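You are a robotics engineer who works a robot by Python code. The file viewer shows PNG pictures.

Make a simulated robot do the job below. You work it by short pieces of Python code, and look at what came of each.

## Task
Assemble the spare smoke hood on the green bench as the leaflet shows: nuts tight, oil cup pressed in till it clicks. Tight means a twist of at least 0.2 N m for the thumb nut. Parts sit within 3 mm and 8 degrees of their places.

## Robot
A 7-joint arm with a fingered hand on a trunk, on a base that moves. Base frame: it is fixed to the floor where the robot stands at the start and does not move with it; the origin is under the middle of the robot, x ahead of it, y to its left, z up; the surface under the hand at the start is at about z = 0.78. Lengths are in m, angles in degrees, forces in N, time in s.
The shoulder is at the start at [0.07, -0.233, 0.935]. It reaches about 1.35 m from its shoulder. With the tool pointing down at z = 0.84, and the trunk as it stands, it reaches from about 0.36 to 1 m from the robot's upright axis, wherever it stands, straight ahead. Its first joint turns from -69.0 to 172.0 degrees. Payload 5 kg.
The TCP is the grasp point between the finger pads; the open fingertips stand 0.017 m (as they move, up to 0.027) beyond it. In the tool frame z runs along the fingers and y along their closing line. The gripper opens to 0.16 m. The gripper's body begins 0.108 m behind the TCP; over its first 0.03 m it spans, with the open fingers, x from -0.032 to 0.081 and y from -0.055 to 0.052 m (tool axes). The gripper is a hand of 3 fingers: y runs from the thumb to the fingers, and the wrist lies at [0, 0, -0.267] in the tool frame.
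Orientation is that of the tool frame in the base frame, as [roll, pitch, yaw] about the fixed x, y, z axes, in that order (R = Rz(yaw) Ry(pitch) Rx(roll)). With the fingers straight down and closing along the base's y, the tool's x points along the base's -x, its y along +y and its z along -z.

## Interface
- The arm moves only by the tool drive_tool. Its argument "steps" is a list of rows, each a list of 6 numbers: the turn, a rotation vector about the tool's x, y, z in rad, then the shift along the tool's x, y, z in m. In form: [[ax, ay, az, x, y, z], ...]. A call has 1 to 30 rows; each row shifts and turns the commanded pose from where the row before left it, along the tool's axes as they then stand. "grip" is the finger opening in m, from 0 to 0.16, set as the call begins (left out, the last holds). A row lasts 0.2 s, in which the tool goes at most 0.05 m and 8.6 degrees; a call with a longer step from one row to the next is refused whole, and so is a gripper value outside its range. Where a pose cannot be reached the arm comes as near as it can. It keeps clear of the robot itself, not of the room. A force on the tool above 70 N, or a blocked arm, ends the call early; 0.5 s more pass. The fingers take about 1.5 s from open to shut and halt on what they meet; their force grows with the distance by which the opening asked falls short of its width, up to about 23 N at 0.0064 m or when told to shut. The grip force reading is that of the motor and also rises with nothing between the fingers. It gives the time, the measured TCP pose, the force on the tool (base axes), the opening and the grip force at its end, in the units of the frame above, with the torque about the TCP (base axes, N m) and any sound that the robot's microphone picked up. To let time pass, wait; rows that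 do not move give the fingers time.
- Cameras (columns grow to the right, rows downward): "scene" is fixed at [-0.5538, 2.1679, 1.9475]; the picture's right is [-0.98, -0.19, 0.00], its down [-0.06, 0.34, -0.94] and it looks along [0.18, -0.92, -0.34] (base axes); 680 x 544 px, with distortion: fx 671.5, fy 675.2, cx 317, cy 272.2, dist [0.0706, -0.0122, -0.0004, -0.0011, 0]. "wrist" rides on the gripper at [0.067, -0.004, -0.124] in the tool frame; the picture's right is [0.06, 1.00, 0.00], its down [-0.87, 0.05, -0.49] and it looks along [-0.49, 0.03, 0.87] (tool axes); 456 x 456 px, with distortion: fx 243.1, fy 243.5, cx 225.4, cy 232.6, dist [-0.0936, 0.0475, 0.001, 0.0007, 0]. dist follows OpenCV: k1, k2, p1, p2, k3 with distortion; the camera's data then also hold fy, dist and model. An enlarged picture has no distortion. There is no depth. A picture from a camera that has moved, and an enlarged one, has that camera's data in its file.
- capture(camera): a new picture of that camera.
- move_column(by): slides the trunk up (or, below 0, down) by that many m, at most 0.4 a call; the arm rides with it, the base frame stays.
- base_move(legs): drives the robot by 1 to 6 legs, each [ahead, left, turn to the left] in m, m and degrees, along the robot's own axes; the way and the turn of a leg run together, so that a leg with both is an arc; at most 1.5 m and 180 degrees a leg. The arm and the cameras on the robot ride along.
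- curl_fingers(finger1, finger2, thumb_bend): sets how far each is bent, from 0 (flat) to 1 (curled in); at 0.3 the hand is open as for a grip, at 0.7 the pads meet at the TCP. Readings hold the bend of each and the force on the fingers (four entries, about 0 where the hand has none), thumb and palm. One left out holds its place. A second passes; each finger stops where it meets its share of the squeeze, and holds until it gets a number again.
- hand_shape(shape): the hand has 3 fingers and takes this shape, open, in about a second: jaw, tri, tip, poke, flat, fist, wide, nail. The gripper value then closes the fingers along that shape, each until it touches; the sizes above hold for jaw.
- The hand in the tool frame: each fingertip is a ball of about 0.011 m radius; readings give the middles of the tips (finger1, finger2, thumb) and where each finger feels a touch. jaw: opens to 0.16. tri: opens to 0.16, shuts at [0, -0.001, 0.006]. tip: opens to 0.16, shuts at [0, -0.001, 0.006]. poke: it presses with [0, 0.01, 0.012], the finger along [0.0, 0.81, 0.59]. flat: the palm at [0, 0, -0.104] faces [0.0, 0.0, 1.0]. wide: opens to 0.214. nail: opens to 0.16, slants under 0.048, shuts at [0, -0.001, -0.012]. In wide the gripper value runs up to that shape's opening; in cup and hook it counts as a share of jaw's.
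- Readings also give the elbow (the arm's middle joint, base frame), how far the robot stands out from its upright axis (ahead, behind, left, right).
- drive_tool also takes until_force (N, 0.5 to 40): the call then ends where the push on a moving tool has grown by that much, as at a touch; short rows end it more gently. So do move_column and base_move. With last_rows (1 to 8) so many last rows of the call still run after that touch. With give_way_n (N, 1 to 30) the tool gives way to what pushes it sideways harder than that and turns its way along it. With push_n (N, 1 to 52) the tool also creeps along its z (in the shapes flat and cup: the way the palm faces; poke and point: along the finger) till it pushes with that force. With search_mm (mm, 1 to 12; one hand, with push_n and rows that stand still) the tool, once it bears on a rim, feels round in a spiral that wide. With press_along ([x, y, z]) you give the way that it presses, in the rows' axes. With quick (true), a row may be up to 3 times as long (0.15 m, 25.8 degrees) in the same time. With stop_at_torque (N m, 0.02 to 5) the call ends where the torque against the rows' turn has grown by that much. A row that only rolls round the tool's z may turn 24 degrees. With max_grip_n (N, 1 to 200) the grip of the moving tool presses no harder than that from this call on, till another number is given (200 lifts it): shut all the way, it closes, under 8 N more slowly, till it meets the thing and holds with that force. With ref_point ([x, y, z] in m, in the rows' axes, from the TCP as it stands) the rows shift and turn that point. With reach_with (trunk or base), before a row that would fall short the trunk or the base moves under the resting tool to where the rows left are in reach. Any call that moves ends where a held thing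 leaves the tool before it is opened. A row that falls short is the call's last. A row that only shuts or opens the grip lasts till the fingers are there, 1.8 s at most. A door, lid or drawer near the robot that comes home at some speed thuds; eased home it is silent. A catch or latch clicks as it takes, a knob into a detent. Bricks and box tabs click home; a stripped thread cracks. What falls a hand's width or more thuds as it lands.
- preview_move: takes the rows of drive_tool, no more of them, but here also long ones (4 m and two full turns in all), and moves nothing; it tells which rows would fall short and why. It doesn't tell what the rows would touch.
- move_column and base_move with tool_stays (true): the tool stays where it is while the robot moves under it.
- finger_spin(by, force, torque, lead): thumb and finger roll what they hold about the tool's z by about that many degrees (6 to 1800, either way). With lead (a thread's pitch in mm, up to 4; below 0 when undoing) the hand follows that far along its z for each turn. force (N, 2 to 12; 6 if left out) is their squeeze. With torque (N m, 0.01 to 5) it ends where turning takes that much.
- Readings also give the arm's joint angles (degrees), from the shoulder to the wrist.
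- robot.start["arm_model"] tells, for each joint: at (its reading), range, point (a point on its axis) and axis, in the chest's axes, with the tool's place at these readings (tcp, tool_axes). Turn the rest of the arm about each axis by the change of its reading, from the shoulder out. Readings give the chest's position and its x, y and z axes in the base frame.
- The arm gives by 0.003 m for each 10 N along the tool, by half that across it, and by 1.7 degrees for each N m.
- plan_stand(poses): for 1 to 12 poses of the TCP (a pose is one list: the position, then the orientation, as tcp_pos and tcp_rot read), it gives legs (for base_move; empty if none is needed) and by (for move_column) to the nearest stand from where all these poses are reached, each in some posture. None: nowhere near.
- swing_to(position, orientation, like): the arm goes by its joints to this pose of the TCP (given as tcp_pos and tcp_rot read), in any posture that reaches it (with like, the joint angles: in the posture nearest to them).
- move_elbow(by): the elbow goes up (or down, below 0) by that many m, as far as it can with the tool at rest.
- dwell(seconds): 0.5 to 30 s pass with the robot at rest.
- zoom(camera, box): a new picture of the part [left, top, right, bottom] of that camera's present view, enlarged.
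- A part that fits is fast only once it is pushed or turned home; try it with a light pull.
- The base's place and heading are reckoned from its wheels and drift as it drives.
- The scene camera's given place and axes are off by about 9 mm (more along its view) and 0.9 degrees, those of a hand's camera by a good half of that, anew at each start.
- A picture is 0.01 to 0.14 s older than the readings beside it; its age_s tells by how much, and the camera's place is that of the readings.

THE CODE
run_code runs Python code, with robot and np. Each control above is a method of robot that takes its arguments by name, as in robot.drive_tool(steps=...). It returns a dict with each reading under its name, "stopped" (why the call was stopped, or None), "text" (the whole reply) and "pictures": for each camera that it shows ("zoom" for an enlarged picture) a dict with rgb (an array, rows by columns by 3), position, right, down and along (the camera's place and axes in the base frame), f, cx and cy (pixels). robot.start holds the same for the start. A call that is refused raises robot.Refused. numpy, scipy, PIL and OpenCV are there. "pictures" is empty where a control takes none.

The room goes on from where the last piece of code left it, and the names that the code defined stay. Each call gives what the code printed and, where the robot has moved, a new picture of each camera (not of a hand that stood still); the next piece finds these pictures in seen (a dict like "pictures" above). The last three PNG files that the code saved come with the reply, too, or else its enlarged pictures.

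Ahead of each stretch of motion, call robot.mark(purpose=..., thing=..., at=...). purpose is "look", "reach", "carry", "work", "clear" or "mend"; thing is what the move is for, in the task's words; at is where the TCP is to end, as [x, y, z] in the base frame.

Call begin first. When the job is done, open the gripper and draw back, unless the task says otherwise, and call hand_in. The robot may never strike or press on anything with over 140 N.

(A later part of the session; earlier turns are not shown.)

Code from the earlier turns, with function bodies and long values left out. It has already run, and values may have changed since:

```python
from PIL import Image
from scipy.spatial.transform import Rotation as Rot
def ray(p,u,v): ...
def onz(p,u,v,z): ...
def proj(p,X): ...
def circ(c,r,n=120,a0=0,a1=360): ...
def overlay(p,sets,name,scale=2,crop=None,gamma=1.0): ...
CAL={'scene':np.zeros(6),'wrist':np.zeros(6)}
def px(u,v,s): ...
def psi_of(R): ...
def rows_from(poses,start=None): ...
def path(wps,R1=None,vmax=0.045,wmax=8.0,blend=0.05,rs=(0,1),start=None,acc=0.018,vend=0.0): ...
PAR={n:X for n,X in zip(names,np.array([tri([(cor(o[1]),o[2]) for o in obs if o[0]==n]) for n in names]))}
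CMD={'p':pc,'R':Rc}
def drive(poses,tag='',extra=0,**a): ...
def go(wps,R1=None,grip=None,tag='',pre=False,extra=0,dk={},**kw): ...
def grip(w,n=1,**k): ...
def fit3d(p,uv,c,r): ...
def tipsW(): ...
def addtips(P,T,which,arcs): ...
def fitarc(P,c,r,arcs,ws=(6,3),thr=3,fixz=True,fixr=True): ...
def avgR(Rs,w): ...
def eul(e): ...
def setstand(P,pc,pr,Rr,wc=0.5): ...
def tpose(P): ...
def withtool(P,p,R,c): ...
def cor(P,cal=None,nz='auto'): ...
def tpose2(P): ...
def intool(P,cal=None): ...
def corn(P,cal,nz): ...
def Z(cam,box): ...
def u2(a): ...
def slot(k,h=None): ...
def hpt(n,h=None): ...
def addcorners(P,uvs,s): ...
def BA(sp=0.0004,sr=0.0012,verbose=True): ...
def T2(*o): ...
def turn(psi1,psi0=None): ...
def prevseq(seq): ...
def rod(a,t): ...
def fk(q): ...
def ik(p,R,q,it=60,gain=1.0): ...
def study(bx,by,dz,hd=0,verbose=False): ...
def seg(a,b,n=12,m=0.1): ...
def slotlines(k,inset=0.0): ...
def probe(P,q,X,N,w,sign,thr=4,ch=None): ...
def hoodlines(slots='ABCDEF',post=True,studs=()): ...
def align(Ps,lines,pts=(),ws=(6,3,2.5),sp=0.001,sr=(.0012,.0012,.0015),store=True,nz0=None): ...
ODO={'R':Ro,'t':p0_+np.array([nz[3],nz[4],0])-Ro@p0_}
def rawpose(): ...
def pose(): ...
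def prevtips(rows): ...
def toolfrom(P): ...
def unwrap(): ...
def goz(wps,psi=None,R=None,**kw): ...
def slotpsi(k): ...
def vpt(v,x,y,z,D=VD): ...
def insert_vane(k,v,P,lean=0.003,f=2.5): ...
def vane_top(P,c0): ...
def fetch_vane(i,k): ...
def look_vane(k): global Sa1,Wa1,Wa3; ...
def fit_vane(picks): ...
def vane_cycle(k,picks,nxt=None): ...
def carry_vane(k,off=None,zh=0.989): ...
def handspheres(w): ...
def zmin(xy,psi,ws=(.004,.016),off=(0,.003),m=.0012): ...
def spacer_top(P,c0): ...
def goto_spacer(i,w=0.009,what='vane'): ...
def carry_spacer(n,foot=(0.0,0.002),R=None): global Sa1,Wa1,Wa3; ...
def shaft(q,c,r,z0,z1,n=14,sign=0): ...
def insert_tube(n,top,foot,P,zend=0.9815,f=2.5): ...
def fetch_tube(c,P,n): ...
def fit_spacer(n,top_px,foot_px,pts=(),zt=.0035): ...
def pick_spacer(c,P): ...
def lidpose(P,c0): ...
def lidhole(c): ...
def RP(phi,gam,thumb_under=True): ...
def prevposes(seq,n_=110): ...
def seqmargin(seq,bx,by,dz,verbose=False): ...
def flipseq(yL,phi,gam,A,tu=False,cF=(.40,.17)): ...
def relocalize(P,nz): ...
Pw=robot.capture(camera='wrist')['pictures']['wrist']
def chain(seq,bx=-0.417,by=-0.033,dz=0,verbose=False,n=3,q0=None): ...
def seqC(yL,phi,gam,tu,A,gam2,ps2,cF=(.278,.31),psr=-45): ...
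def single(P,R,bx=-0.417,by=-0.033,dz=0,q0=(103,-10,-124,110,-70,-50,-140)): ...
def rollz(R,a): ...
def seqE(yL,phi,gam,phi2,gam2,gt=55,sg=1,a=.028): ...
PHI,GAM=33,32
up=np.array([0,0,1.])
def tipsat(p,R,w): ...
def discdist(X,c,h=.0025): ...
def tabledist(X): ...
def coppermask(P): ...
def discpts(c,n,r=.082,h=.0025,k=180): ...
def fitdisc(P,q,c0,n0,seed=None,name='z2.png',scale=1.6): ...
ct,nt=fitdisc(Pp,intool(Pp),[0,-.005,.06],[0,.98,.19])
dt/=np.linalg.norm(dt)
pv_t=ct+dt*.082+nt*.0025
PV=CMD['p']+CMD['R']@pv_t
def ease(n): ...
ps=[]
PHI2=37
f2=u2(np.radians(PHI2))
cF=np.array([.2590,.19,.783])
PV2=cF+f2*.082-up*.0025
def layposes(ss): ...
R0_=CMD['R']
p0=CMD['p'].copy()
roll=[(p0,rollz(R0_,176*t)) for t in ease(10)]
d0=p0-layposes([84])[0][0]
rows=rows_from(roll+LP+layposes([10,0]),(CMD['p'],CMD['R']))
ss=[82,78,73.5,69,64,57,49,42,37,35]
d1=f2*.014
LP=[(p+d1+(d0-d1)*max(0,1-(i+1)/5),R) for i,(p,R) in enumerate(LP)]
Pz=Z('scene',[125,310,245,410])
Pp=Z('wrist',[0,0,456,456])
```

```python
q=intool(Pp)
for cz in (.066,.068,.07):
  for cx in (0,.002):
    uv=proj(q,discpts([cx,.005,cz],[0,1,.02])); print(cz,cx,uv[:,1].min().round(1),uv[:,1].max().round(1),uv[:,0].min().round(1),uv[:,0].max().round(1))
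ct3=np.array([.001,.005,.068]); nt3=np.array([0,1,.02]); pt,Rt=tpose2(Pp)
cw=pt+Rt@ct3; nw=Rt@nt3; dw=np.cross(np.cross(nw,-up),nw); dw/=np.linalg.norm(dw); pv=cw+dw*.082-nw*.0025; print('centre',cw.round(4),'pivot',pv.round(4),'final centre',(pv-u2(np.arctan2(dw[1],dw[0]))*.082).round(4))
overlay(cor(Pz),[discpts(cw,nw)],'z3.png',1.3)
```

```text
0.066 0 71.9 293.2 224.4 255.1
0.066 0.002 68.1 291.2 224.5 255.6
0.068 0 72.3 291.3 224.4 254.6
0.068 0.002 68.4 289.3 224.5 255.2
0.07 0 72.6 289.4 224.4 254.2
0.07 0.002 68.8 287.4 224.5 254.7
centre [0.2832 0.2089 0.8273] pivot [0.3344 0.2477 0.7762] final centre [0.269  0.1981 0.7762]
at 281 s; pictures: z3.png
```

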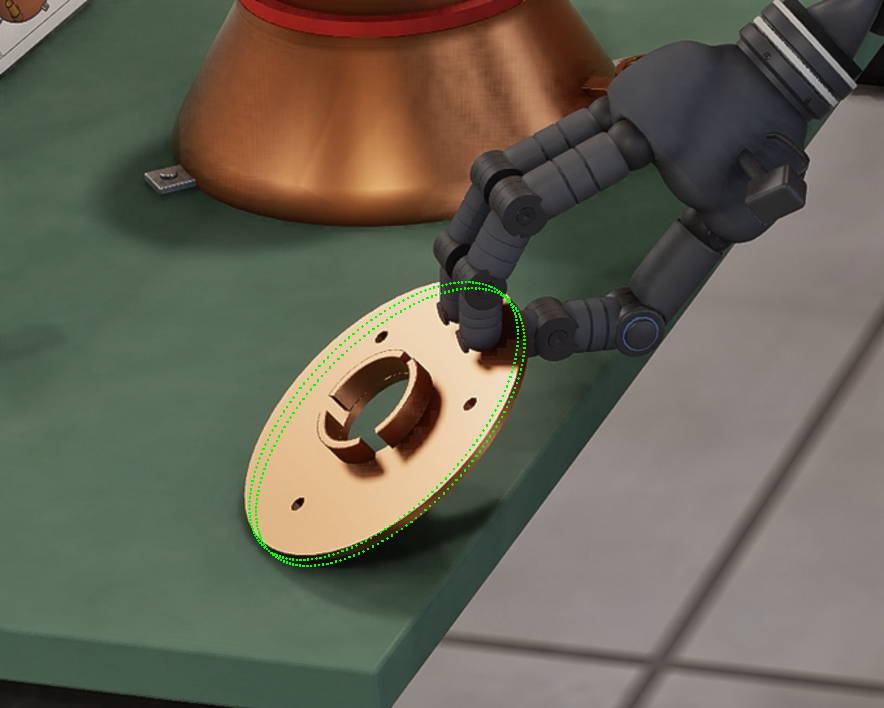

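```python
Q0_=CMD['p']+CMD['R']@np.array([0,.0055,.0035]); Lr=.1465
s0=np.arcsin((Q0_[2]-.7805-.002)/Lr); PV3=Q0_-Lr*(-f2*np.cos(s0)+up*np.sin(s0))-(f2*np.sin(s0)+up*np.cos(s0))*.0025; print(np.degrees(s0),PV3)
def lay3(ss):
    out=[]
    for s in ss:
        gm=np.interp(s,[0,10,33],[24,25.5,36]); a=np.radians(s); R=RP(PHI2,gm,True); nrm=f2*np.sin(a)+up*np.cos(a)
        out.append((PV3+Lr*(-f2*np.cos(a)+up*np.sin(a))+nrm*.0025-R@np.array([0,.0055,.0035]),R))
    return out
LP=lay3([31,26,20,14,8.5,4.5,2,.6])
print(np.array([p for p,R in LP]).round(4))
rows=rows_from(LP+[(LP[-1][0]-f2*.035,LP[-1][1])],(CMD['p'],CMD['R']))
print(robot.preview_move(steps=rows)['text'][:600])
print(chain([('a',p,R) for p,R in LP+[(LP[-1][0]-f2*.035,LP[-1][1])]],n=1,verbose=True))
```

```text
34.476826391087094 [0.33760117 0.24923023 0.78043911]
[[0.2335 0.1708 0.8555]
 [0.2286 0.1671 0.8442]
 [0.2237 0.1634 0.8299]
 [0.2201 0.1607 0.815 ]
 [0.2178 0.1589 0.8011]
 [0.2167 0.1582 0.7909]
 [0.2164 0.1579 0.7845]
 [0.2163 0.1578 0.7809]]
every row is in reach
fingertips at the last pose, as now bent (base frame): [[0.184, 0.155, 0.794], [0.203, 0.132, 0.795], [0.184, 0.136, 0.775]]
   a [  93.   16. -110.  127.  -43.  -60.  143.] 0.0 elbow [ 0.2  -0.39  1.22]
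   a [  90.   18. -112.  128.  -34.  -64.  135.] 0.0 elbow [ 0.19 -0.4   1.2 ]
   a [  89.   19. -117.  128.  -15.  -67.  119.] 0.0 elbow [ 0.19 -0.42  1.18]
   a [  90.   17. -128.  128.   12.  -69.  100.] 0.0 elbow [ 0.19 -0.4   1.19]
   a [  89.   15. -134.  127.   34.  -69.   84.] 0.0 elbow [ 0.2  -0.38  1.17]
   a [  85.   16. -133.  126.   41.  -68.   74.] 0.0 elbow [ 0.19 -0.4   1.13]
   a [  81.   18. -130.  126.   44.  -66.   67.] 0.0 elbow [ 0.18 -0.41  1.09]
   a [  77.   20. -128.  126.   44.  -65.   63.] 0.0 elbow [ 0.17 -0.43  1.07]
   a [  73.   22. -128.  129.   57.  -65.   48.] 0.0 elbow [ 0.15 -0.44  1.03]
(13, 'a', 3)
at 281 s; pictures: scene, wrist
```

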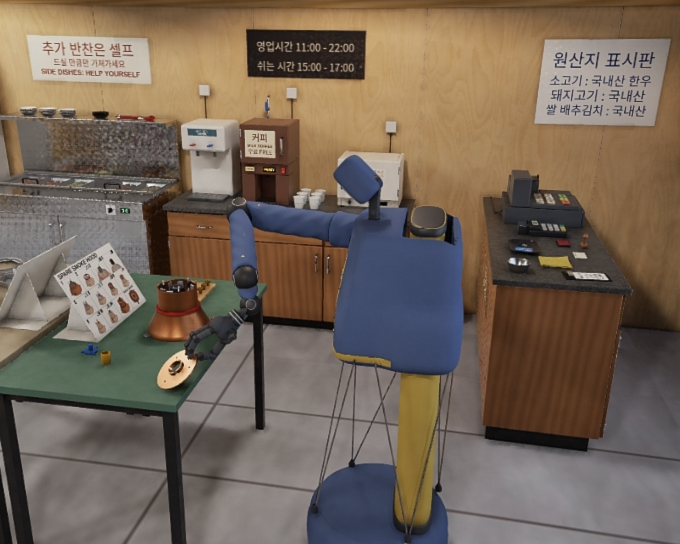

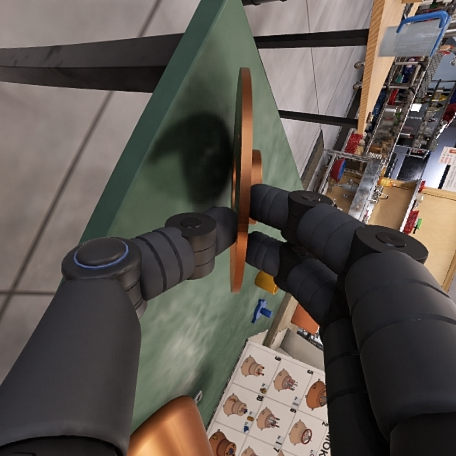

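```python
def lay3(ss):
    out=[]
    for s in ss:
        gm=np.interp(s,[0,10,33],[30,30.5,36]); a=np.radians(s); R=RP(PHI2,gm,True); nrm=f2*np.sin(a)+up*np.cos(a)
        out.append((PV3-f2*np.interp(s,[12,34],[.008,0])+Lr*(-f2*np.cos(a)+up*np.sin(a))+nrm*.0025-R@np.array([0,.0055,.0035]),R))
    return out
LP=lay3([31.5,27,21.5,16,11,7,4,2,.9])
robot.mark(purpose='mend',thing='lid',at=[float(v) for v in (LP[-1][0]-ODO['t']).round(3)])
r=drive(LP,'lay')
Pz=Z('scene',[135,325,245,415]); Image.fromarray(Pz['rgb']).save('z3.png')
Pp=Z('wrist',[0,0,456,456]); Image.fromarray(Pp['rgb']).resize((912,912),Image.BICUBIC).save('z2.png')
```

```text
t 283.7 pos [0.2062, 0.1542, 0.7834] rot [119.5, -0.4, 127.1] F [-1.0, -0.7, 1.6] T [0.37, -0.35, -0.06] w 0.0069 gf 23.5 stopped None
   tips [[0.0154, 0.0167, 0.0048], [-0.0144, 0.0173, 0.0046], [-0.0003, -0.0084, 0.0033]] ff [14.6, 10.5, 0.0, 0.0, 23.5, 0.1] q [90.6, 15.0, -131.7, 127.8, 13.8, -69.6, 101.7] {'touch': [[0.0139, 0.0121, 0.0117], [-0.0162, 0.0114, 0.0111], [-0.0003, -0.0025, -0.002]], "joints allow a turn about the tool's z of": [180.0, -320.0]}
   cmd [0.2096 0.1528 0.7822] psi -53.0
at 284 s; pictures: scene, wrist, z3.png, z2.png
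```

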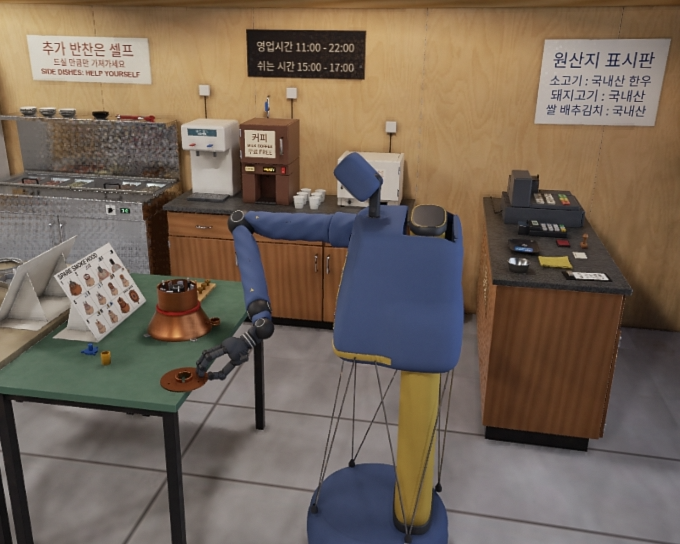

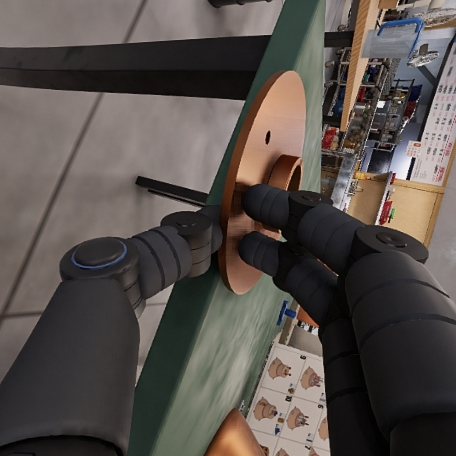

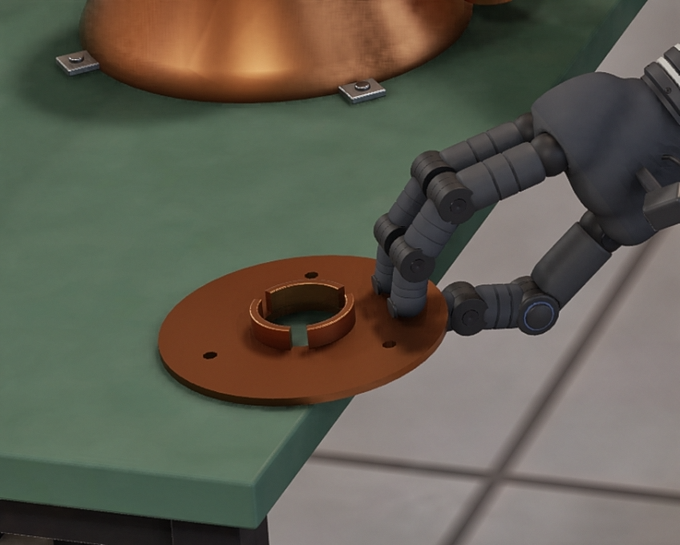

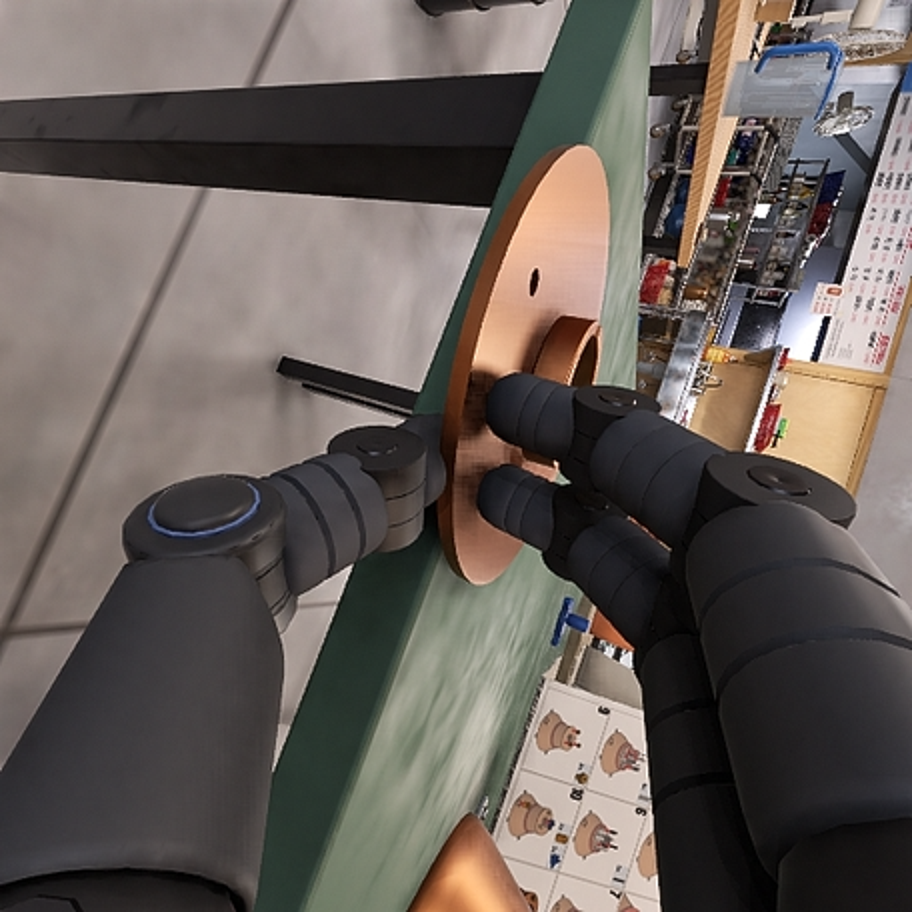

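```python
p0=CMD['p'].copy(); R=CMD['R']
robot.mark(purpose='mend',thing='lid',at=[float(v) for v in (p0-f2*.045-ODO['t']).round(3)])
ps=[(p0-up*.001,R),(p0-up*.001,R),(p0-up*.001,R)]+[(p0-f2*a+up*h,R) for a,h in((.005,0),(.016,.001),(.03,.003),(.042,.008))]
r=drive(ps,'out',grip=0.05)
Pp=Z('wrist',[0,0,456,456]); Pz=Z('scene',[135,325,245,415])
c,n=fitdisc(Pp,cor(Pp),[.266,.195,.783],[0,0.001,1])
overlay(cor(Pz),[discpts(c,n)],'z3.png',1.2)
```

```text
t 285.6 pos [0.171, 0.1287, 0.7887] rot [120.3, -0.2, 127.3] F [-0.8, 0.2, 0.7] T [0.0, 0.01, 0.02] w 0.0493 gf 0.0 stopped None
   tips [[0.015, 0.036, 0.0062], [-0.0148, 0.0365, 0.0066], [0.0005, -0.0368, 0.0056]] ff [0.1, 0.0, 0.0, 0.0, 0.0, 0.0] q [83.7, 20.3, -129.7, 132.4, 28.3, -71.6, 80.3] {"joints allow a turn about the tool's z of": [180.0, -290.0]}
   cmd [0.1761 0.1275 0.7902] psi -53.0
   disc [0.269  0.1972 0.7827] n [-0.009  0.001  1.   ] res 0.39 143
at 286 s; pictures: scene, wrist, z2.png, z3.png
```

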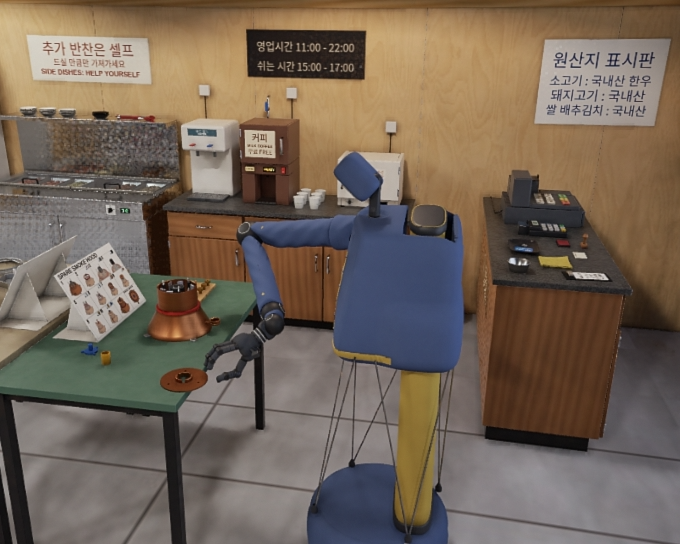

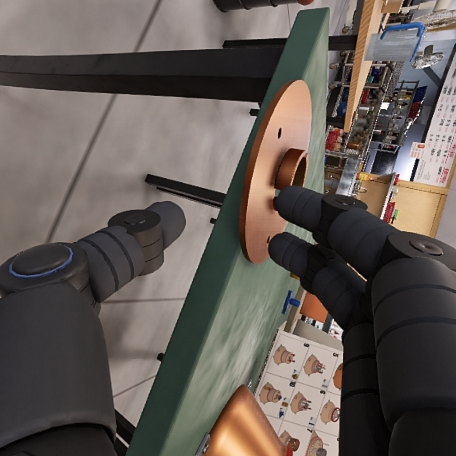

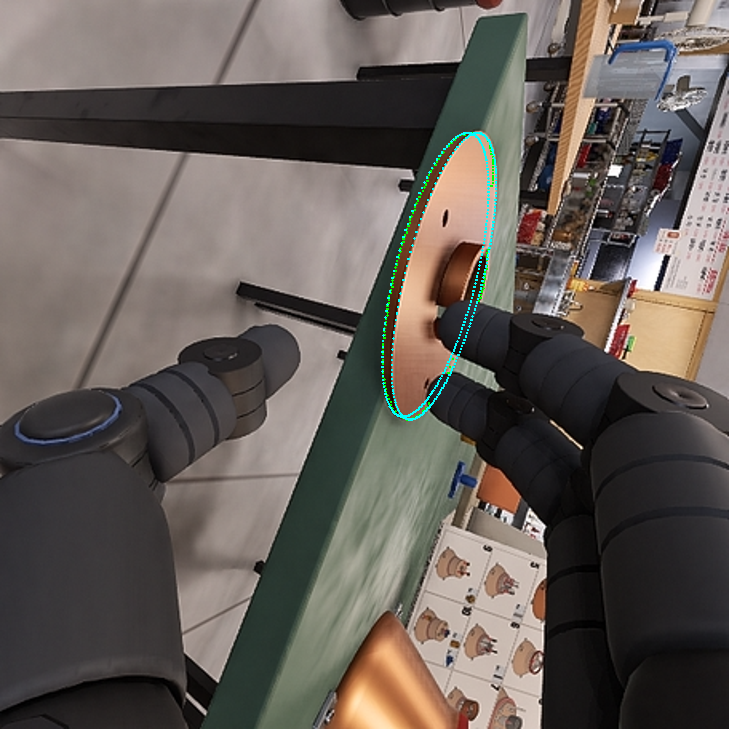

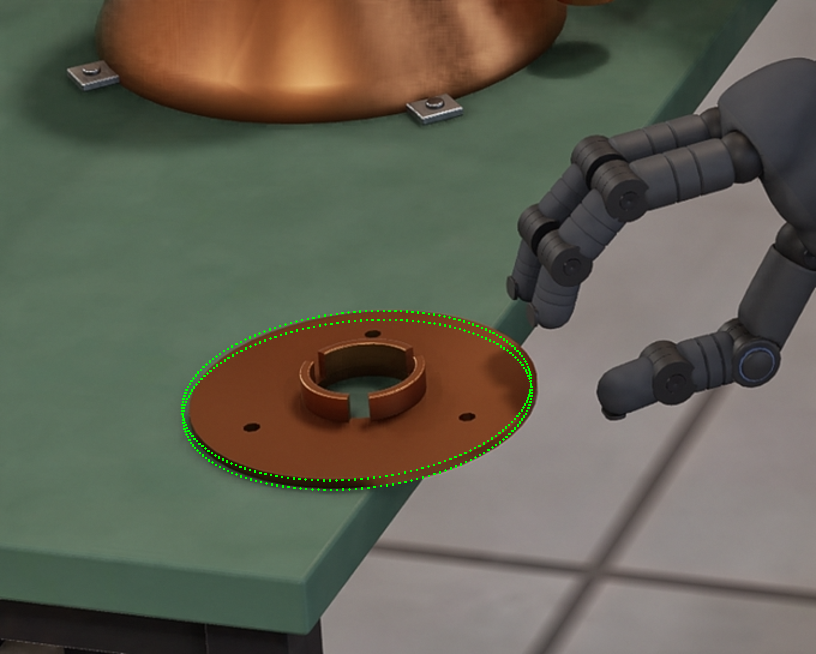

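```python
q=cor(Pz); H=np.array([onz(q,*px(u,v,1.2),.7855) for u,v in((252,427),(467,417),(373,334))]); c0=H.mean(0); print(c0.round(4),np.degrees(np.arctan2(*(H-c0)[:,1::-1].T)).round(1),np.linalg.norm(H-c0,axis=1).round(4))
Lc2=np.array([.268,.1965,.783])
def RG_(phi,tl=8.8): return RP(phi,90-tl,False)   # fingers toward -f and lower than the thumb
PH3=38; f3=u2(np.radians(PH3)); Rg=RG_(PH3); print(Rg.round(3))
Tg=np.r_[Lc2[:2],.7878]-f3*.053-Rg[:,2]*.0055; print(Tg, tipsat(Tg,Rg,.052).round(4))
Th=Tg+up*.03
wp=[CMD['p']-f2*.008+up*.035,Th-f3*.02+up*.045,Th]
def pathroll(wp,n,Rf):
    ps=path(wp,None,start=(CMD['p'],CMD['R']),vmax=.001,acc=.001,blend=.03); X=np.array([CMD['p']]+[p for p,_ in ps]); t=ease(n)
    return [(np.array([np.interp(a*(len(X)-1),np.arange(len(X)),X[:,k]) for k in range(3)]),Rf(a)) for a in t]
Rf=lambda a: rollz(RP(PHI2+(PH3-PHI2)*a,30+(90-8.8-30)*min(1,a/.75),False),180*(1-a))
ps=pathroll(wp,26,Rf); rows=rows_from(ps,(CMD['p'],CMD['R']))
print(np.degrees(np.linalg.norm(np.array(rows)[:,:3],axis=1)).round(1))
print(np.array([min((discdist(tipsat(p,R,min(.076,.05+.015*i)),Lc2+up*.006,.0085)-.012).min(),(tabledist(tipsat(p,R,.076))-.012).min()) for i,(p,R) in enumerate(ps)]).round(3))
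print(robot.preview_move(steps=rows)['text'][:300])
print(chain([('a',p,R) for p,R in ps[::3]],n=2,verbose=True))
```

```text
[0.2661 0.1963 0.7855] [ 46.5 166.4 -73.4] [0.0579 0.058  0.058 ]
[[ 0.616 -0.779  0.121]
 [-0.788 -0.608  0.094]
 [ 0.    -0.153 -0.988]]
[0.22557238 0.16335191 0.79323526] [[0.2071 0.1299 0.7817]
 [0.1886 0.1535 0.7817]
 [0.2559 0.187  0.7931]]
[2.2 5.5 8.1 8.1 8.1 8.1 8.1 8.1 8.1 8.1 8.1 8.1 8.1 8.1 8.1 8.1 8.1 8.1
 8.1 7.6 7.6 7.6 7.6 7.6 5.1 2.1]
[0.012 0.018 0.024 0.025 0.027 0.029 0.031 0.033 0.034 0.036 0.038 0.039
 0.039 0.041 0.042 0.043 0.042 0.039 0.036 0.032 0.028 0.023 0.019 0.015
 0.012 0.011]
every row is in reach
fingertips at the last pose, as now bent (base frame): [[0.204, 0.13, 0.811], [0.185, 0.153, 0.811], [0.251, 0.186, 0.823]]
   a [  80.   24. -122.  132.   17.  -71.   81.] 0.0 elbow [ 0.16 -0.47  1.09]
   a [  77.   22. -101.  133.  -54.  -66.  118.] 0.0 elbow [ 0.17 -0.44  1.08]
   a [  89.   16. -105.  132.  -65.  -51.  115.] 0.0 elbow [ 0.2  -0.39  1.19]
   a [  98.   13. -107.  128.  -63.  -36.   96.] 0.0 elbow [ 0.2  -0.36  1.28]
   a [ 105.   10. -109.  124.  -61.  -22.   73.] 0.0 elbow [ 0.19 -0.33  1.34]
   a [ 109.    7. -111.  117.  -59.   -8.   48.] 0.0 elbow [ 0.18 -0.3   1.38]
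   a [ 111.    3. -114.  110.  -58.    4.   23.] 0.0 elbow [ 0.18 -0.26  1.4 ]
   a [ 112.    2. -117.  109.  -55.    5.    0.] 0.0 elbow [ 0.18 -0.25  1.4 ]
   a [ 112.    1. -119.  108.  -53.    5.  -20.] 0.0 elbow [ 0.18 -0.24  1.4 ]
(11, 'a', 4)
at 286 s; pictures: scene, wrist
```

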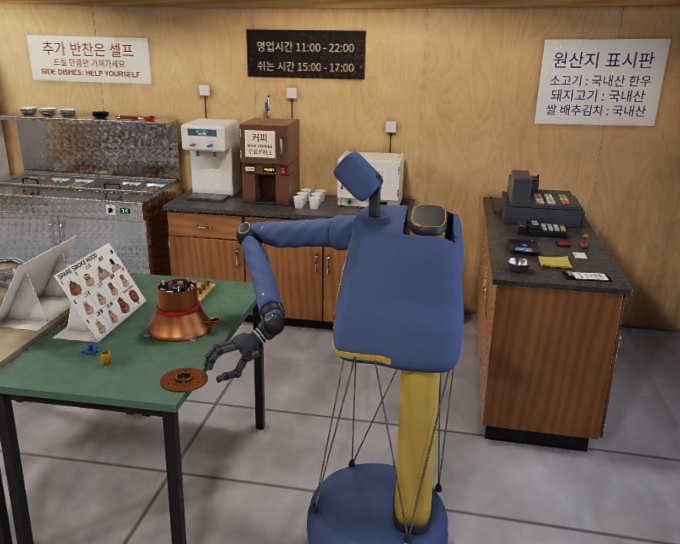

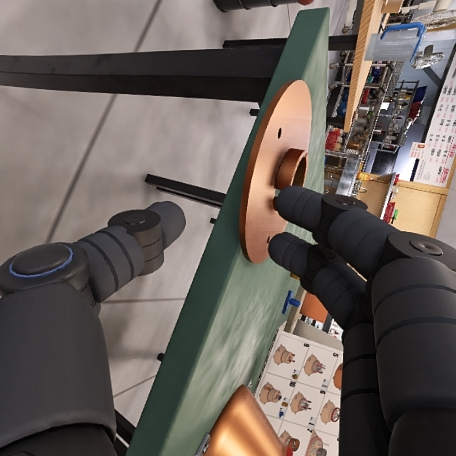

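```python
Lc2=np.array([.267,.1964,.783]); PH3=16.5; f3=u2(np.radians(PH3)); Rg=RG_(PH3)
Tg=np.r_[Lc2[:2],.7878]-f3*.053-Rg[:,2]*.0055; Th=Tg+up*.026
wp=[CMD['p']-f2*.008+up*.035,Th-f3*.02+up*.045,Th]
Rf=lambda a: rollz(RP(PHI2+(PH3-PHI2)*a,30+(90-8.8-30)*min(1,a/.8),False),180*(1-a))
ps=pathroll(wp,24,Rf); rows=rows_from(ps,(CMD['p'],CMD['R']))
mx=np.degrees(np.linalg.norm(np.array(rows)[:,:3],axis=1)).max()
cl=np.array([min((discdist(tipsat(p,R,min(.076,.05+.015*i)),Lc2+up*.006,.0085)-.012).min(),(tabledist(tipsat(p,R,.076))-.012).min()) for i,(p,R) in enumerate(ps)]); print(mx,cl.round(3))
assert mx<8.6 and cl.min()>.005
robot.mark(purpose='reach',thing='lid',at=[float(v) for v in (Tg-ODO['t']).round(3)])
r=drive(ps,'toregrip',grip=0.075); CMD['psi']=106.5; unwrap()
Pp=Z('wrist',[0,0,456,456]); c,n=fitdisc(Pp,cor(Pp),Lc2,[0,0.001,1],scale=2)
```

```text
8.256334443653687 [0.012 0.018 0.024 0.026 0.027 0.029 0.03  0.032 0.033 0.034 0.035 0.037
 0.039 0.04  0.04  0.038 0.035 0.032 0.027 0.022 0.018 0.013 0.01  0.01 ]
t 291.3 pos [0.2114, 0.1812, 0.818] rot [-171.2, 0.2, -73.6] F [1.0, -0.2, 1.1] T [-0.01, -0.01, 0.0] w 0.0744 gf 0.1 stopped None
   tips [[0.0152, 0.0487, 0.0055], [-0.0147, 0.0478, 0.0055], [-0.0001, -0.0486, 0.0044]] ff [0.0, 0.0, 0.1, 0.0, 0.1, 0.0] q [106.2, -1.0, -111.6, 106.4, -64.6, 0.5, 0.1] {"joints allow a turn about the tool's z of": [170.0, -180.0]}
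   cmd [0.2154 0.1811 0.8192] psi -253.5
   disc [0.2661 0.1963 0.7836] n [-0.003 -0.003  1.   ] res 0.26 265
at 291 s; pictures: scene, wrist, z2.png
```

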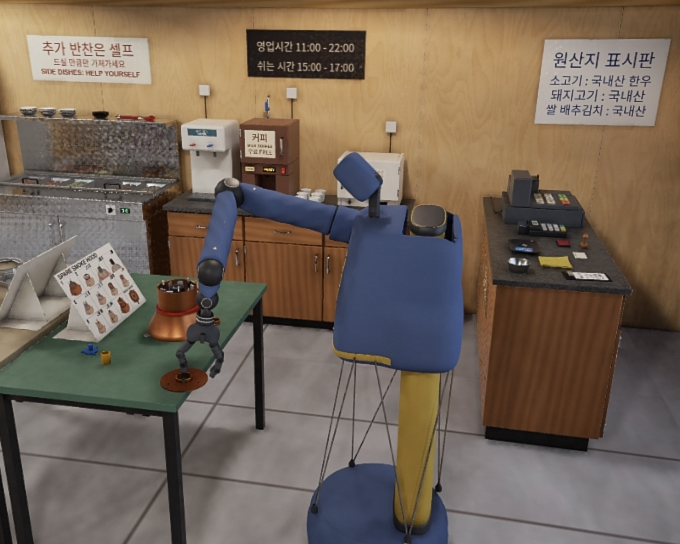

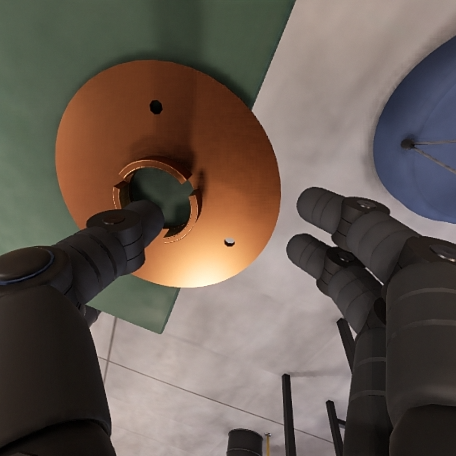

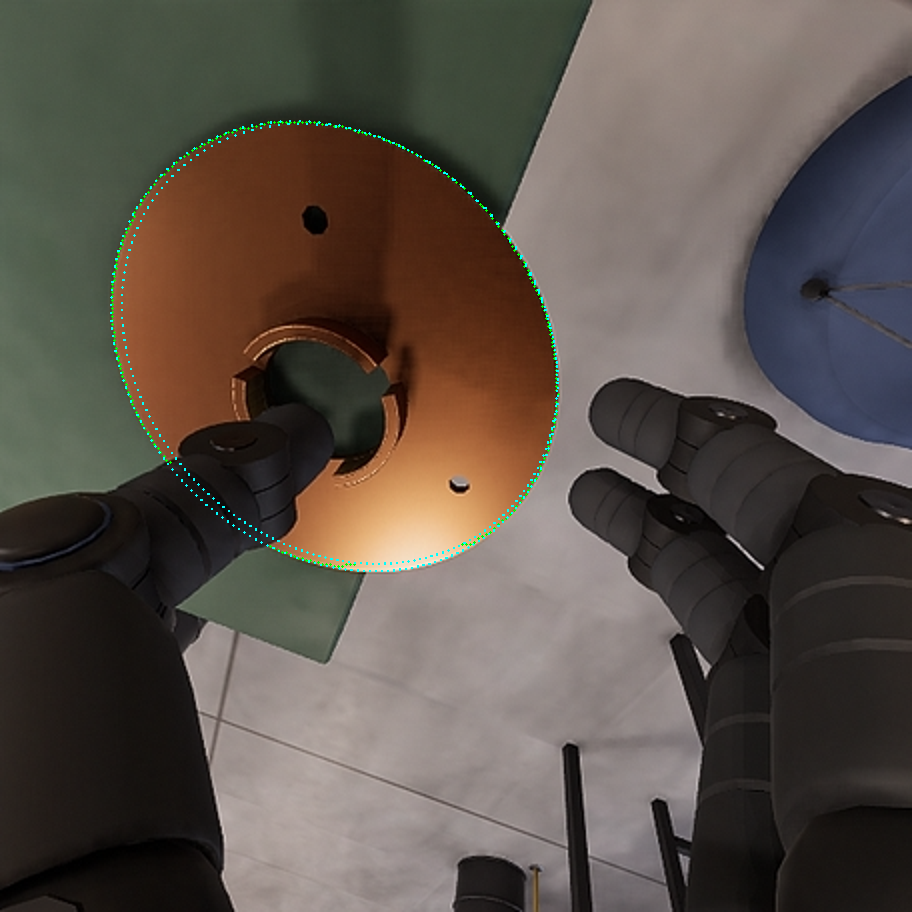

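```python
pt,Rt=tpose2(Pp); Lc2=c.copy()
Tg=np.r_[Lc2[:2],0]-f3*.0535-Rg[:,2]*.0055; Tg[2]=Lc2[2]+.008; Tg+=CMD['p']-pt; print(Tg,CMD['p']-pt)
ps=[(np.r_[Tg[:2],z],Rg) for z in (.814,.806,.799,.7945,Tg[2]+.0005,Tg[2])]
r=drive(ps,'down')
if not r['stopped'] and abs(r['wrist_force'][2])<4:
    r=grip(0.03,1,max_grip_n=20)
    Pp=Z('wrist',[0,0,456,456]); c,n=fitdisc(Pp,cor(Pp),Lc2,[0,0.001,1],scale=2)
```

```text
[0.21394849 0.18055298 0.79192343] [-1.99233130e-05 -3.29986539e-04  3.60753657e-04]
t 292.7 pos [0.2093, 0.18, 0.7916] rot [-171.2, 0.2, -73.7] F [0.1, 0.5, 0.5] T [-0.01, 0.0, 0.03] w 0.0744 gf 0.2 stopped None
   tips [[0.0152, 0.0487, 0.0055], [-0.0147, 0.0478, 0.0055], [-0.0001, -0.0486, 0.0044]] ff [0.0, 0.1, 0.1, 0.0, 0.0, 0.1] q [104.2, -1.3, -112.9, 106.0, -63.9, -1.6, 0.0] {"joints allow a turn about the tool's z of": [170.0, -180.0]}
   cmd [0.2139 0.1806 0.7919] psi -253.5
t 293.9 pos [0.2096, 0.1801, 0.7918] rot [-171.2, 0.2, -73.7] F [1.8, 0.8, 0.3] T [-0.01, 0.0, -0.04] w 0.0497 gf 19.9 stopped None
   tips [[0.0149, 0.0354, 0.0063], [-0.0157, 0.0351, 0.0056], [-0.0004, -0.0365, 0.0052]] ff [8.3, 8.4, 0.1, 0.1, 19.9, 0.0] q [104.2, -1.3, -112.9, 106.0, -63.9, -1.5, 0.0] {'mean force': [0.56, 0.12, 0.18], 'touch': [[0.013, 0.0267, 0.0069], [-0.0126, 0.0273, 0.0065], [0.0013, -0.0304, 0.0057]], "joints allow a turn about the tool's z of": [170.0, -180.0]}
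   cmd [0.2139 0.1806 0.7919] psi -253.5
   disc [0.2652 0.1954 0.7835] n [-0.008  0.     1.   ] res 0.28 249
at 294 s; pictures: scene, wrist, z2.png
```

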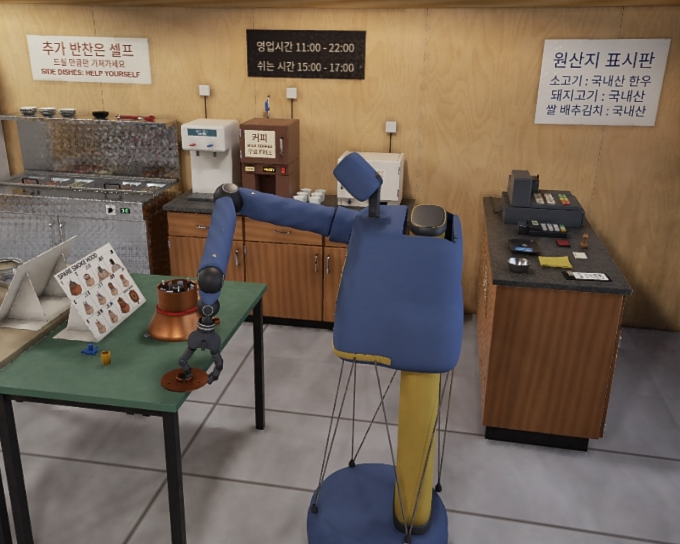

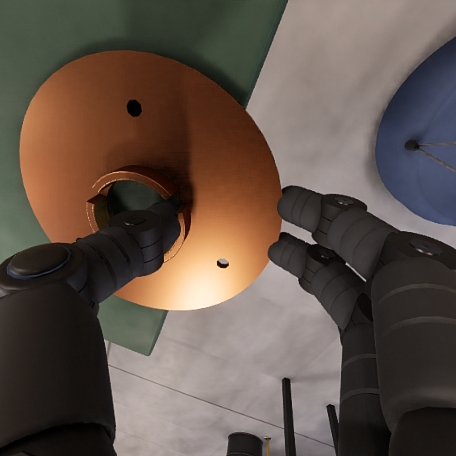

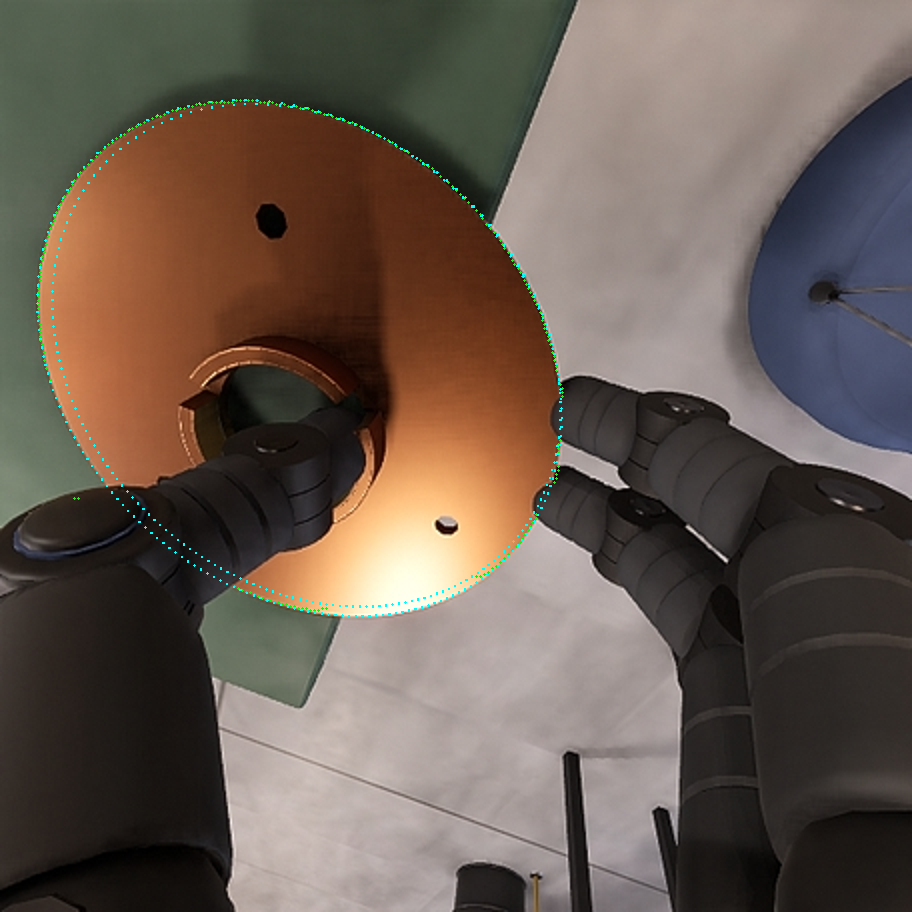

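```python
ct_0,nt_0=fitdisc(Pp,intool(Pp),Rg.T@(c-tpose2(Pp)[0]),Rg.T@up,name=None)
robot.mark(purpose='carry',thing='lid',at=[0.389,-0.18,0.975])
Rn=RG_(2)
r=go([CMD['p']+up*.02,np.array([.262,.12,.815])],Rn,vmax=.025,acc=.008,blend=.015,rs=(.25,1)); unwrap()
Pp1=Z('wrist',[0,0,456,456]); ct_1,nt_1=fitdisc(Pp1,intool(Pp1),ct_0,nt_0,scale=2)
```

```text
disc [ 0.0003 -0.0513  0.0162] n [-0.005 -0.144 -0.99 ] res 0.28 249
t 295.8 pos [0.2577, 0.1197, 0.8145] rot [-171.1, -0.1, -87.5] F [0.5, -0.4, -2.8] T [-0.03, 0.1, 0.05] w 0.0494 gf 20.2 stopped None
   tips [[0.0149, 0.0354, 0.0063], [-0.0157, 0.0351, 0.0056], [-0.0004, -0.0365, 0.0052]] ff [8.8, 9.5, 0.0, 0.0, 18.2, 0.1] q [105.6, 4.0, -113.0, 105.5, -66.4, 0.3, 8.0] {'touch': [[0.0129, 0.0271, 0.0067], [-0.0142, 0.0269, 0.0071], [0.0015, -0.0277, 0.0028]], "joints allow a turn about the tool's z of": [170.0, -190.0]}
   cmd [0.262 0.12  0.815] psi -268.0
   disc [ 0.0003 -0.0509  0.0162] n [-0.007 -0.147 -0.989] res 0.31 277
at 296 s; pictures: scene, wrist, z2.png
```

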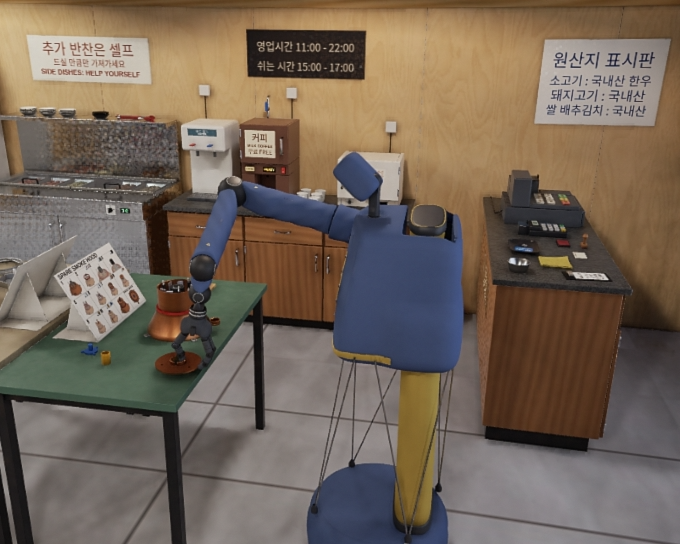

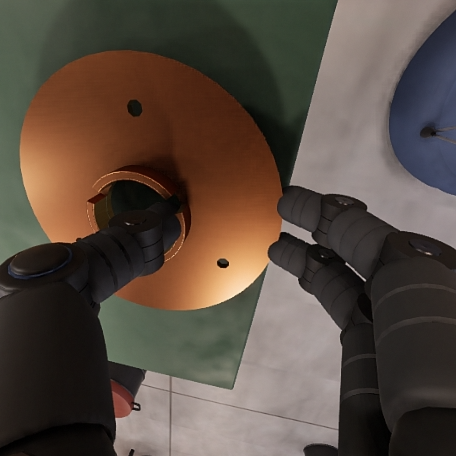

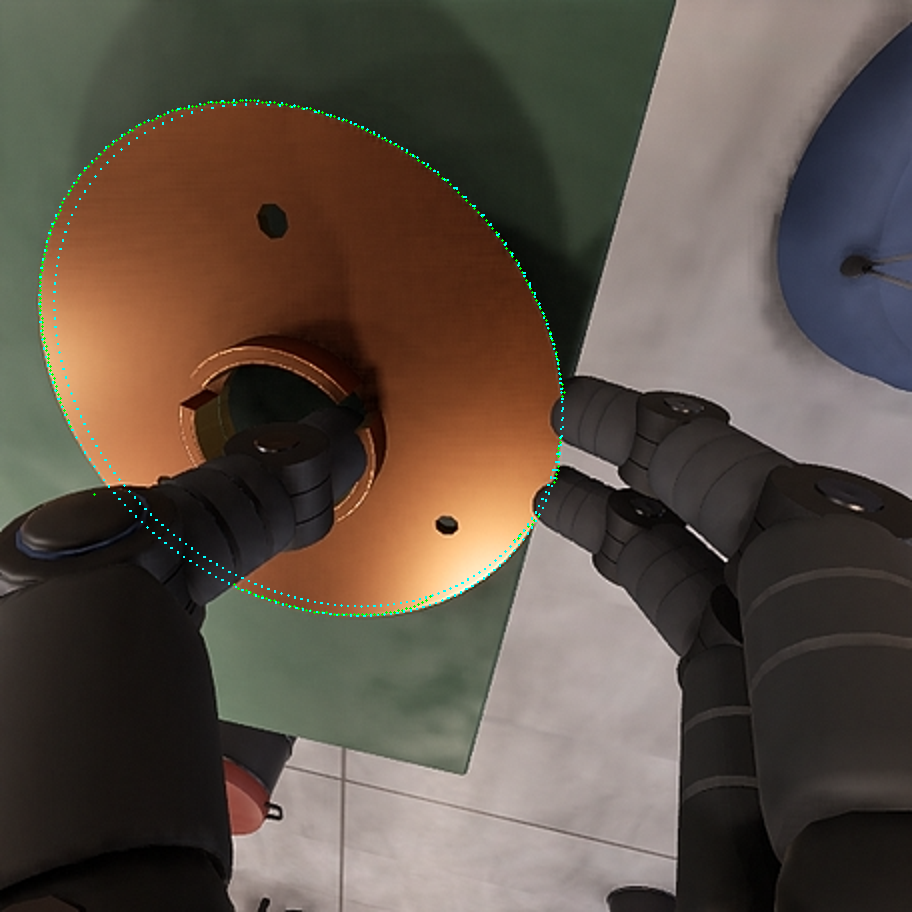

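```python
def lidfull(c0,a0,name='z2.png'):
    """top-face centre, normal and hole positions of the held lid, world frame"""
    P=Z('wrist',[10,40,295,325]); pt,Rt=tpose2(P); a=np.degrees(np.arctan2(Rt[1,0],Rt[0,0]))
    c,_,e,m=fitarc(P,c0,.082,[(a-60,a+100),(a+175,a+195),(a+215,a+255)] if False else [(a-115,a+75),(a+150,a+195)],ws=(8,3),fixz=False); c,tl,m=fit3d(P,e,c,.082)
    n=np.r_[np.radians(tl),1.]; n/=np.linalg.norm(n); out=[]; ims=[]
    for k,(u,v) in enumerate(a0):
        Ph=Z('wrist',[u-38,v-38,u+38,v+38]); q=cor(Ph); o,d=ray(cor(P),*((np.array([u,v])-[10,40]+.5)*P['rgb'].shape[1]/285-.5)); h0=o+d*((c-o)@n)/(d@n)
        ch,rh,eh,mh=fitarc(Ph,h0,.00385,[(0,360)],ws=(8,4),fixr=False); out.append(ch); ims.append((Ph,eh,ch,rh))
        print('   hole',ch.round(4),'r',round(rh,4),'res',round(mh,2),'dist',np.linalg.norm(ch-c).round(4),'ang',np.degrees(np.arctan2(*(ch-c)[1::-1])).round(2))
    print('   lid',c.round(4),'tilt',tl.round(2),'res',round(m,2),'in tool',(Rt.T@(c-pt)).round(4))
    overlay(cor(P),[e],name,1.3); return c,n,np.array(out),P,ims
pt,Rt=tpose2(Pp1); c,n,Hh,Pl,ims=lidfull(pt+Rt@(ct_1+nt_1*.0025),[(136,110),(223,262)])
for k,(Ph,eh,ch,rh) in enumerate(ims): overlay(cor(Ph),[eh,circ(ch,rh)],'h%d.png'%k,1)
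```

```text
hole [0.3168 0.0645 0.809 ] r 0.004 res 0.74 dist 0.058 ang -87.97
   hole [0.2634 0.1499 0.8079] r 0.004 res 0.52 dist 0.0583 ang 151.93
   lid [0.3148 0.1225 0.8086] tilt [-0.59  0.35] res 0.05 in tool [ 0.0001 -0.0515  0.0139]
at 296 s; pictures: z2.png, h0.png, h1.png
```

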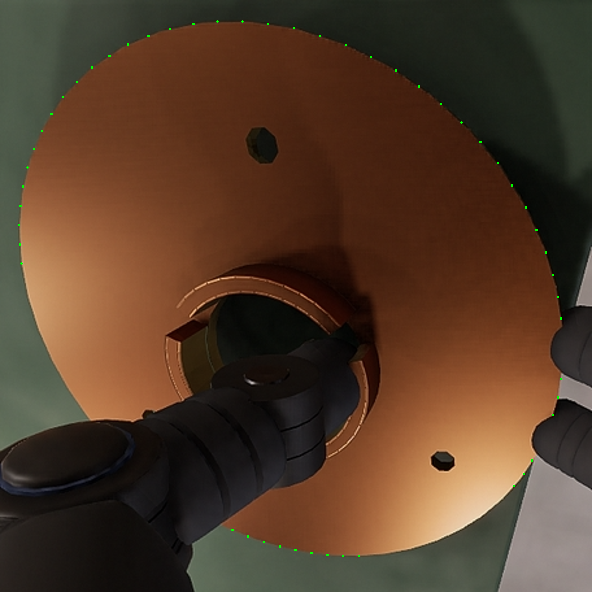

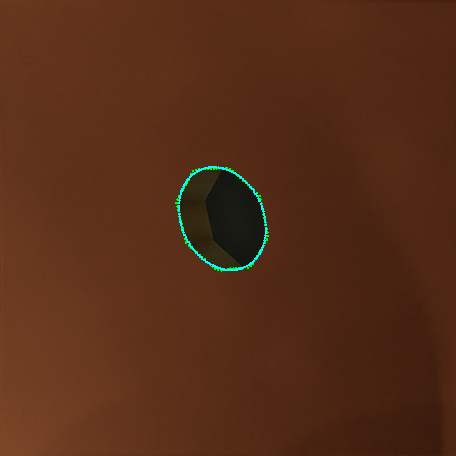

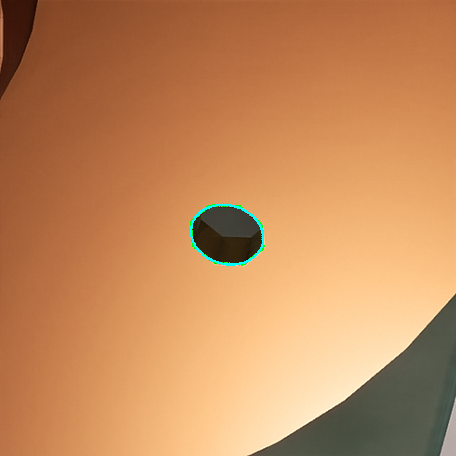

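```python
pt,Rt=tpose2(Pl); cT=Rt.T@(c-pt); nT=Rt.T@n; HT=(Hh-pt)@Rt
def lidtarget(cT,nT,HT,k,centre):
    """tool pose that puts the lid level, top-face centre at centre, first hole on stud k"""
    ex=HT[0]-cT; ex-=nT*(ex@nT); ex/=np.linalg.norm(ex); e2=HT[1]-cT; e2-=nT*(e2@nT); e2/=np.linalg.norm(e2)
    e2=Rot.from_rotvec(nT*np.radians(120)).apply(e2); ex=ex+e2; ex/=np.linalg.norm(ex)
    A=np.stack([ex,np.cross(nT,ex),nT],1); s=hpt(k)-np.r_[PAR['hood'][:2],hpt(k)[2]]; s/=np.linalg.norm(s); B=np.stack([s,np.cross(up,s),up],1)
    R=B@A.T; return np.array(centre)-R@cT,R
HCw=np.r_[PAR['hood'][:2],0]
pV,RV=lidtarget(cT,nT,HT,'s0',HCw+[0,.12,1.028]); print(pV,psi_of(RV))
def lidpath(wps,R1,ref,**kw):
    ps=path(wps,R1,start=(CMD['p']+CMD['R']@ref,CMD['R']),**kw); return [(p-R@ref,R) for p,R in ps]
ps=lidpath([[.335,.11,.90],[.40,.04,1.035],HCw+[0,.12,1.028]],RV,cT,vmax=.034,acc=.009,blend=.07,rs=(0,.9),wmax=7.5)
rows=rows_from(ps,(CMD['p'],CMD['R'])); print(len(rows),np.linalg.norm(np.array(rows)[:,3:],axis=1).max(),np.degrees(np.linalg.norm(np.array(rows)[:,:3],axis=1)).max())
for p,R in ps[::2]:
    X=tipsat(p,R,.05); cc=p+R@cT; print(cc.round(3),'finger dist to axis',np.linalg.norm(X[:2,:2]-HCw[:2],axis=1).min().round(3),'z',(X[0,2]-.011).round(3),'rim dist',(np.linalg.norm(cc[:2]-HCw[:2])-.082).round(3))
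pF,RF=lidtarget(cT,nT,HT,'s0',HCw+[0,0,.97])
print(robot.preview_move(steps=rows+rows_from([(pF+up*.05,RF),(pF,RF)],ps[-1]))['text'][:200])
q=withtool(Pl,pV,RV,CAL['wrist']); q2=withtool(Pw,pV,RV,CAL['wrist']); print([proj(q2,hpt(k)).round(0) for k in('s0','s120','s240')],proj(q2,hpt('post')[:3]).round(0))
```

```text
[ 0.43787074 -0.14198387  1.03443071] -180.9055312252886
17 0.036200833069880124 7.417890595403991
[0.316 0.121 0.815] finger dist to axis 0.374 z 0.799 rim dist 0.27
[0.325 0.116 0.853] finger dist to axis 0.355 z 0.837 rim dist 0.262
[0.341 0.102 0.906] finger dist to axis 0.312 z 0.89 rim dist 0.244
[0.358 0.085 0.948] finger dist to axis 0.266 z 0.932 rim dist 0.223
[0.377 0.065 0.986] finger dist to axis 0.219 z 0.97 rim dist 0.199
[0.397 0.033 1.018] finger dist to axis 0.167 z 1.002 rim dist 0.164
[ 0.418 -0.021  1.032] finger dist to axis 0.101 z 1.016 rim dist 0.107
[ 0.434 -0.072  1.029] finger dist to axis 0.05 z 1.013 rim dist 0.055
[ 0.439 -0.089  1.028] finger dist to axis 0.035 z 1.012 rim dist 0.038
every row is in reach
fingertips at the last pose, as now bent (base frame): [[0.449, -0.295, 0.966], [0.419, -0.295, 0.966], [0.435, -0.225, 0.977]]
[array([[356., 119.]]), array([[255., 231.]]), array([[384., 248.]])] [[324. 195.]]
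at 296 s; pictures: scene, wrist
```

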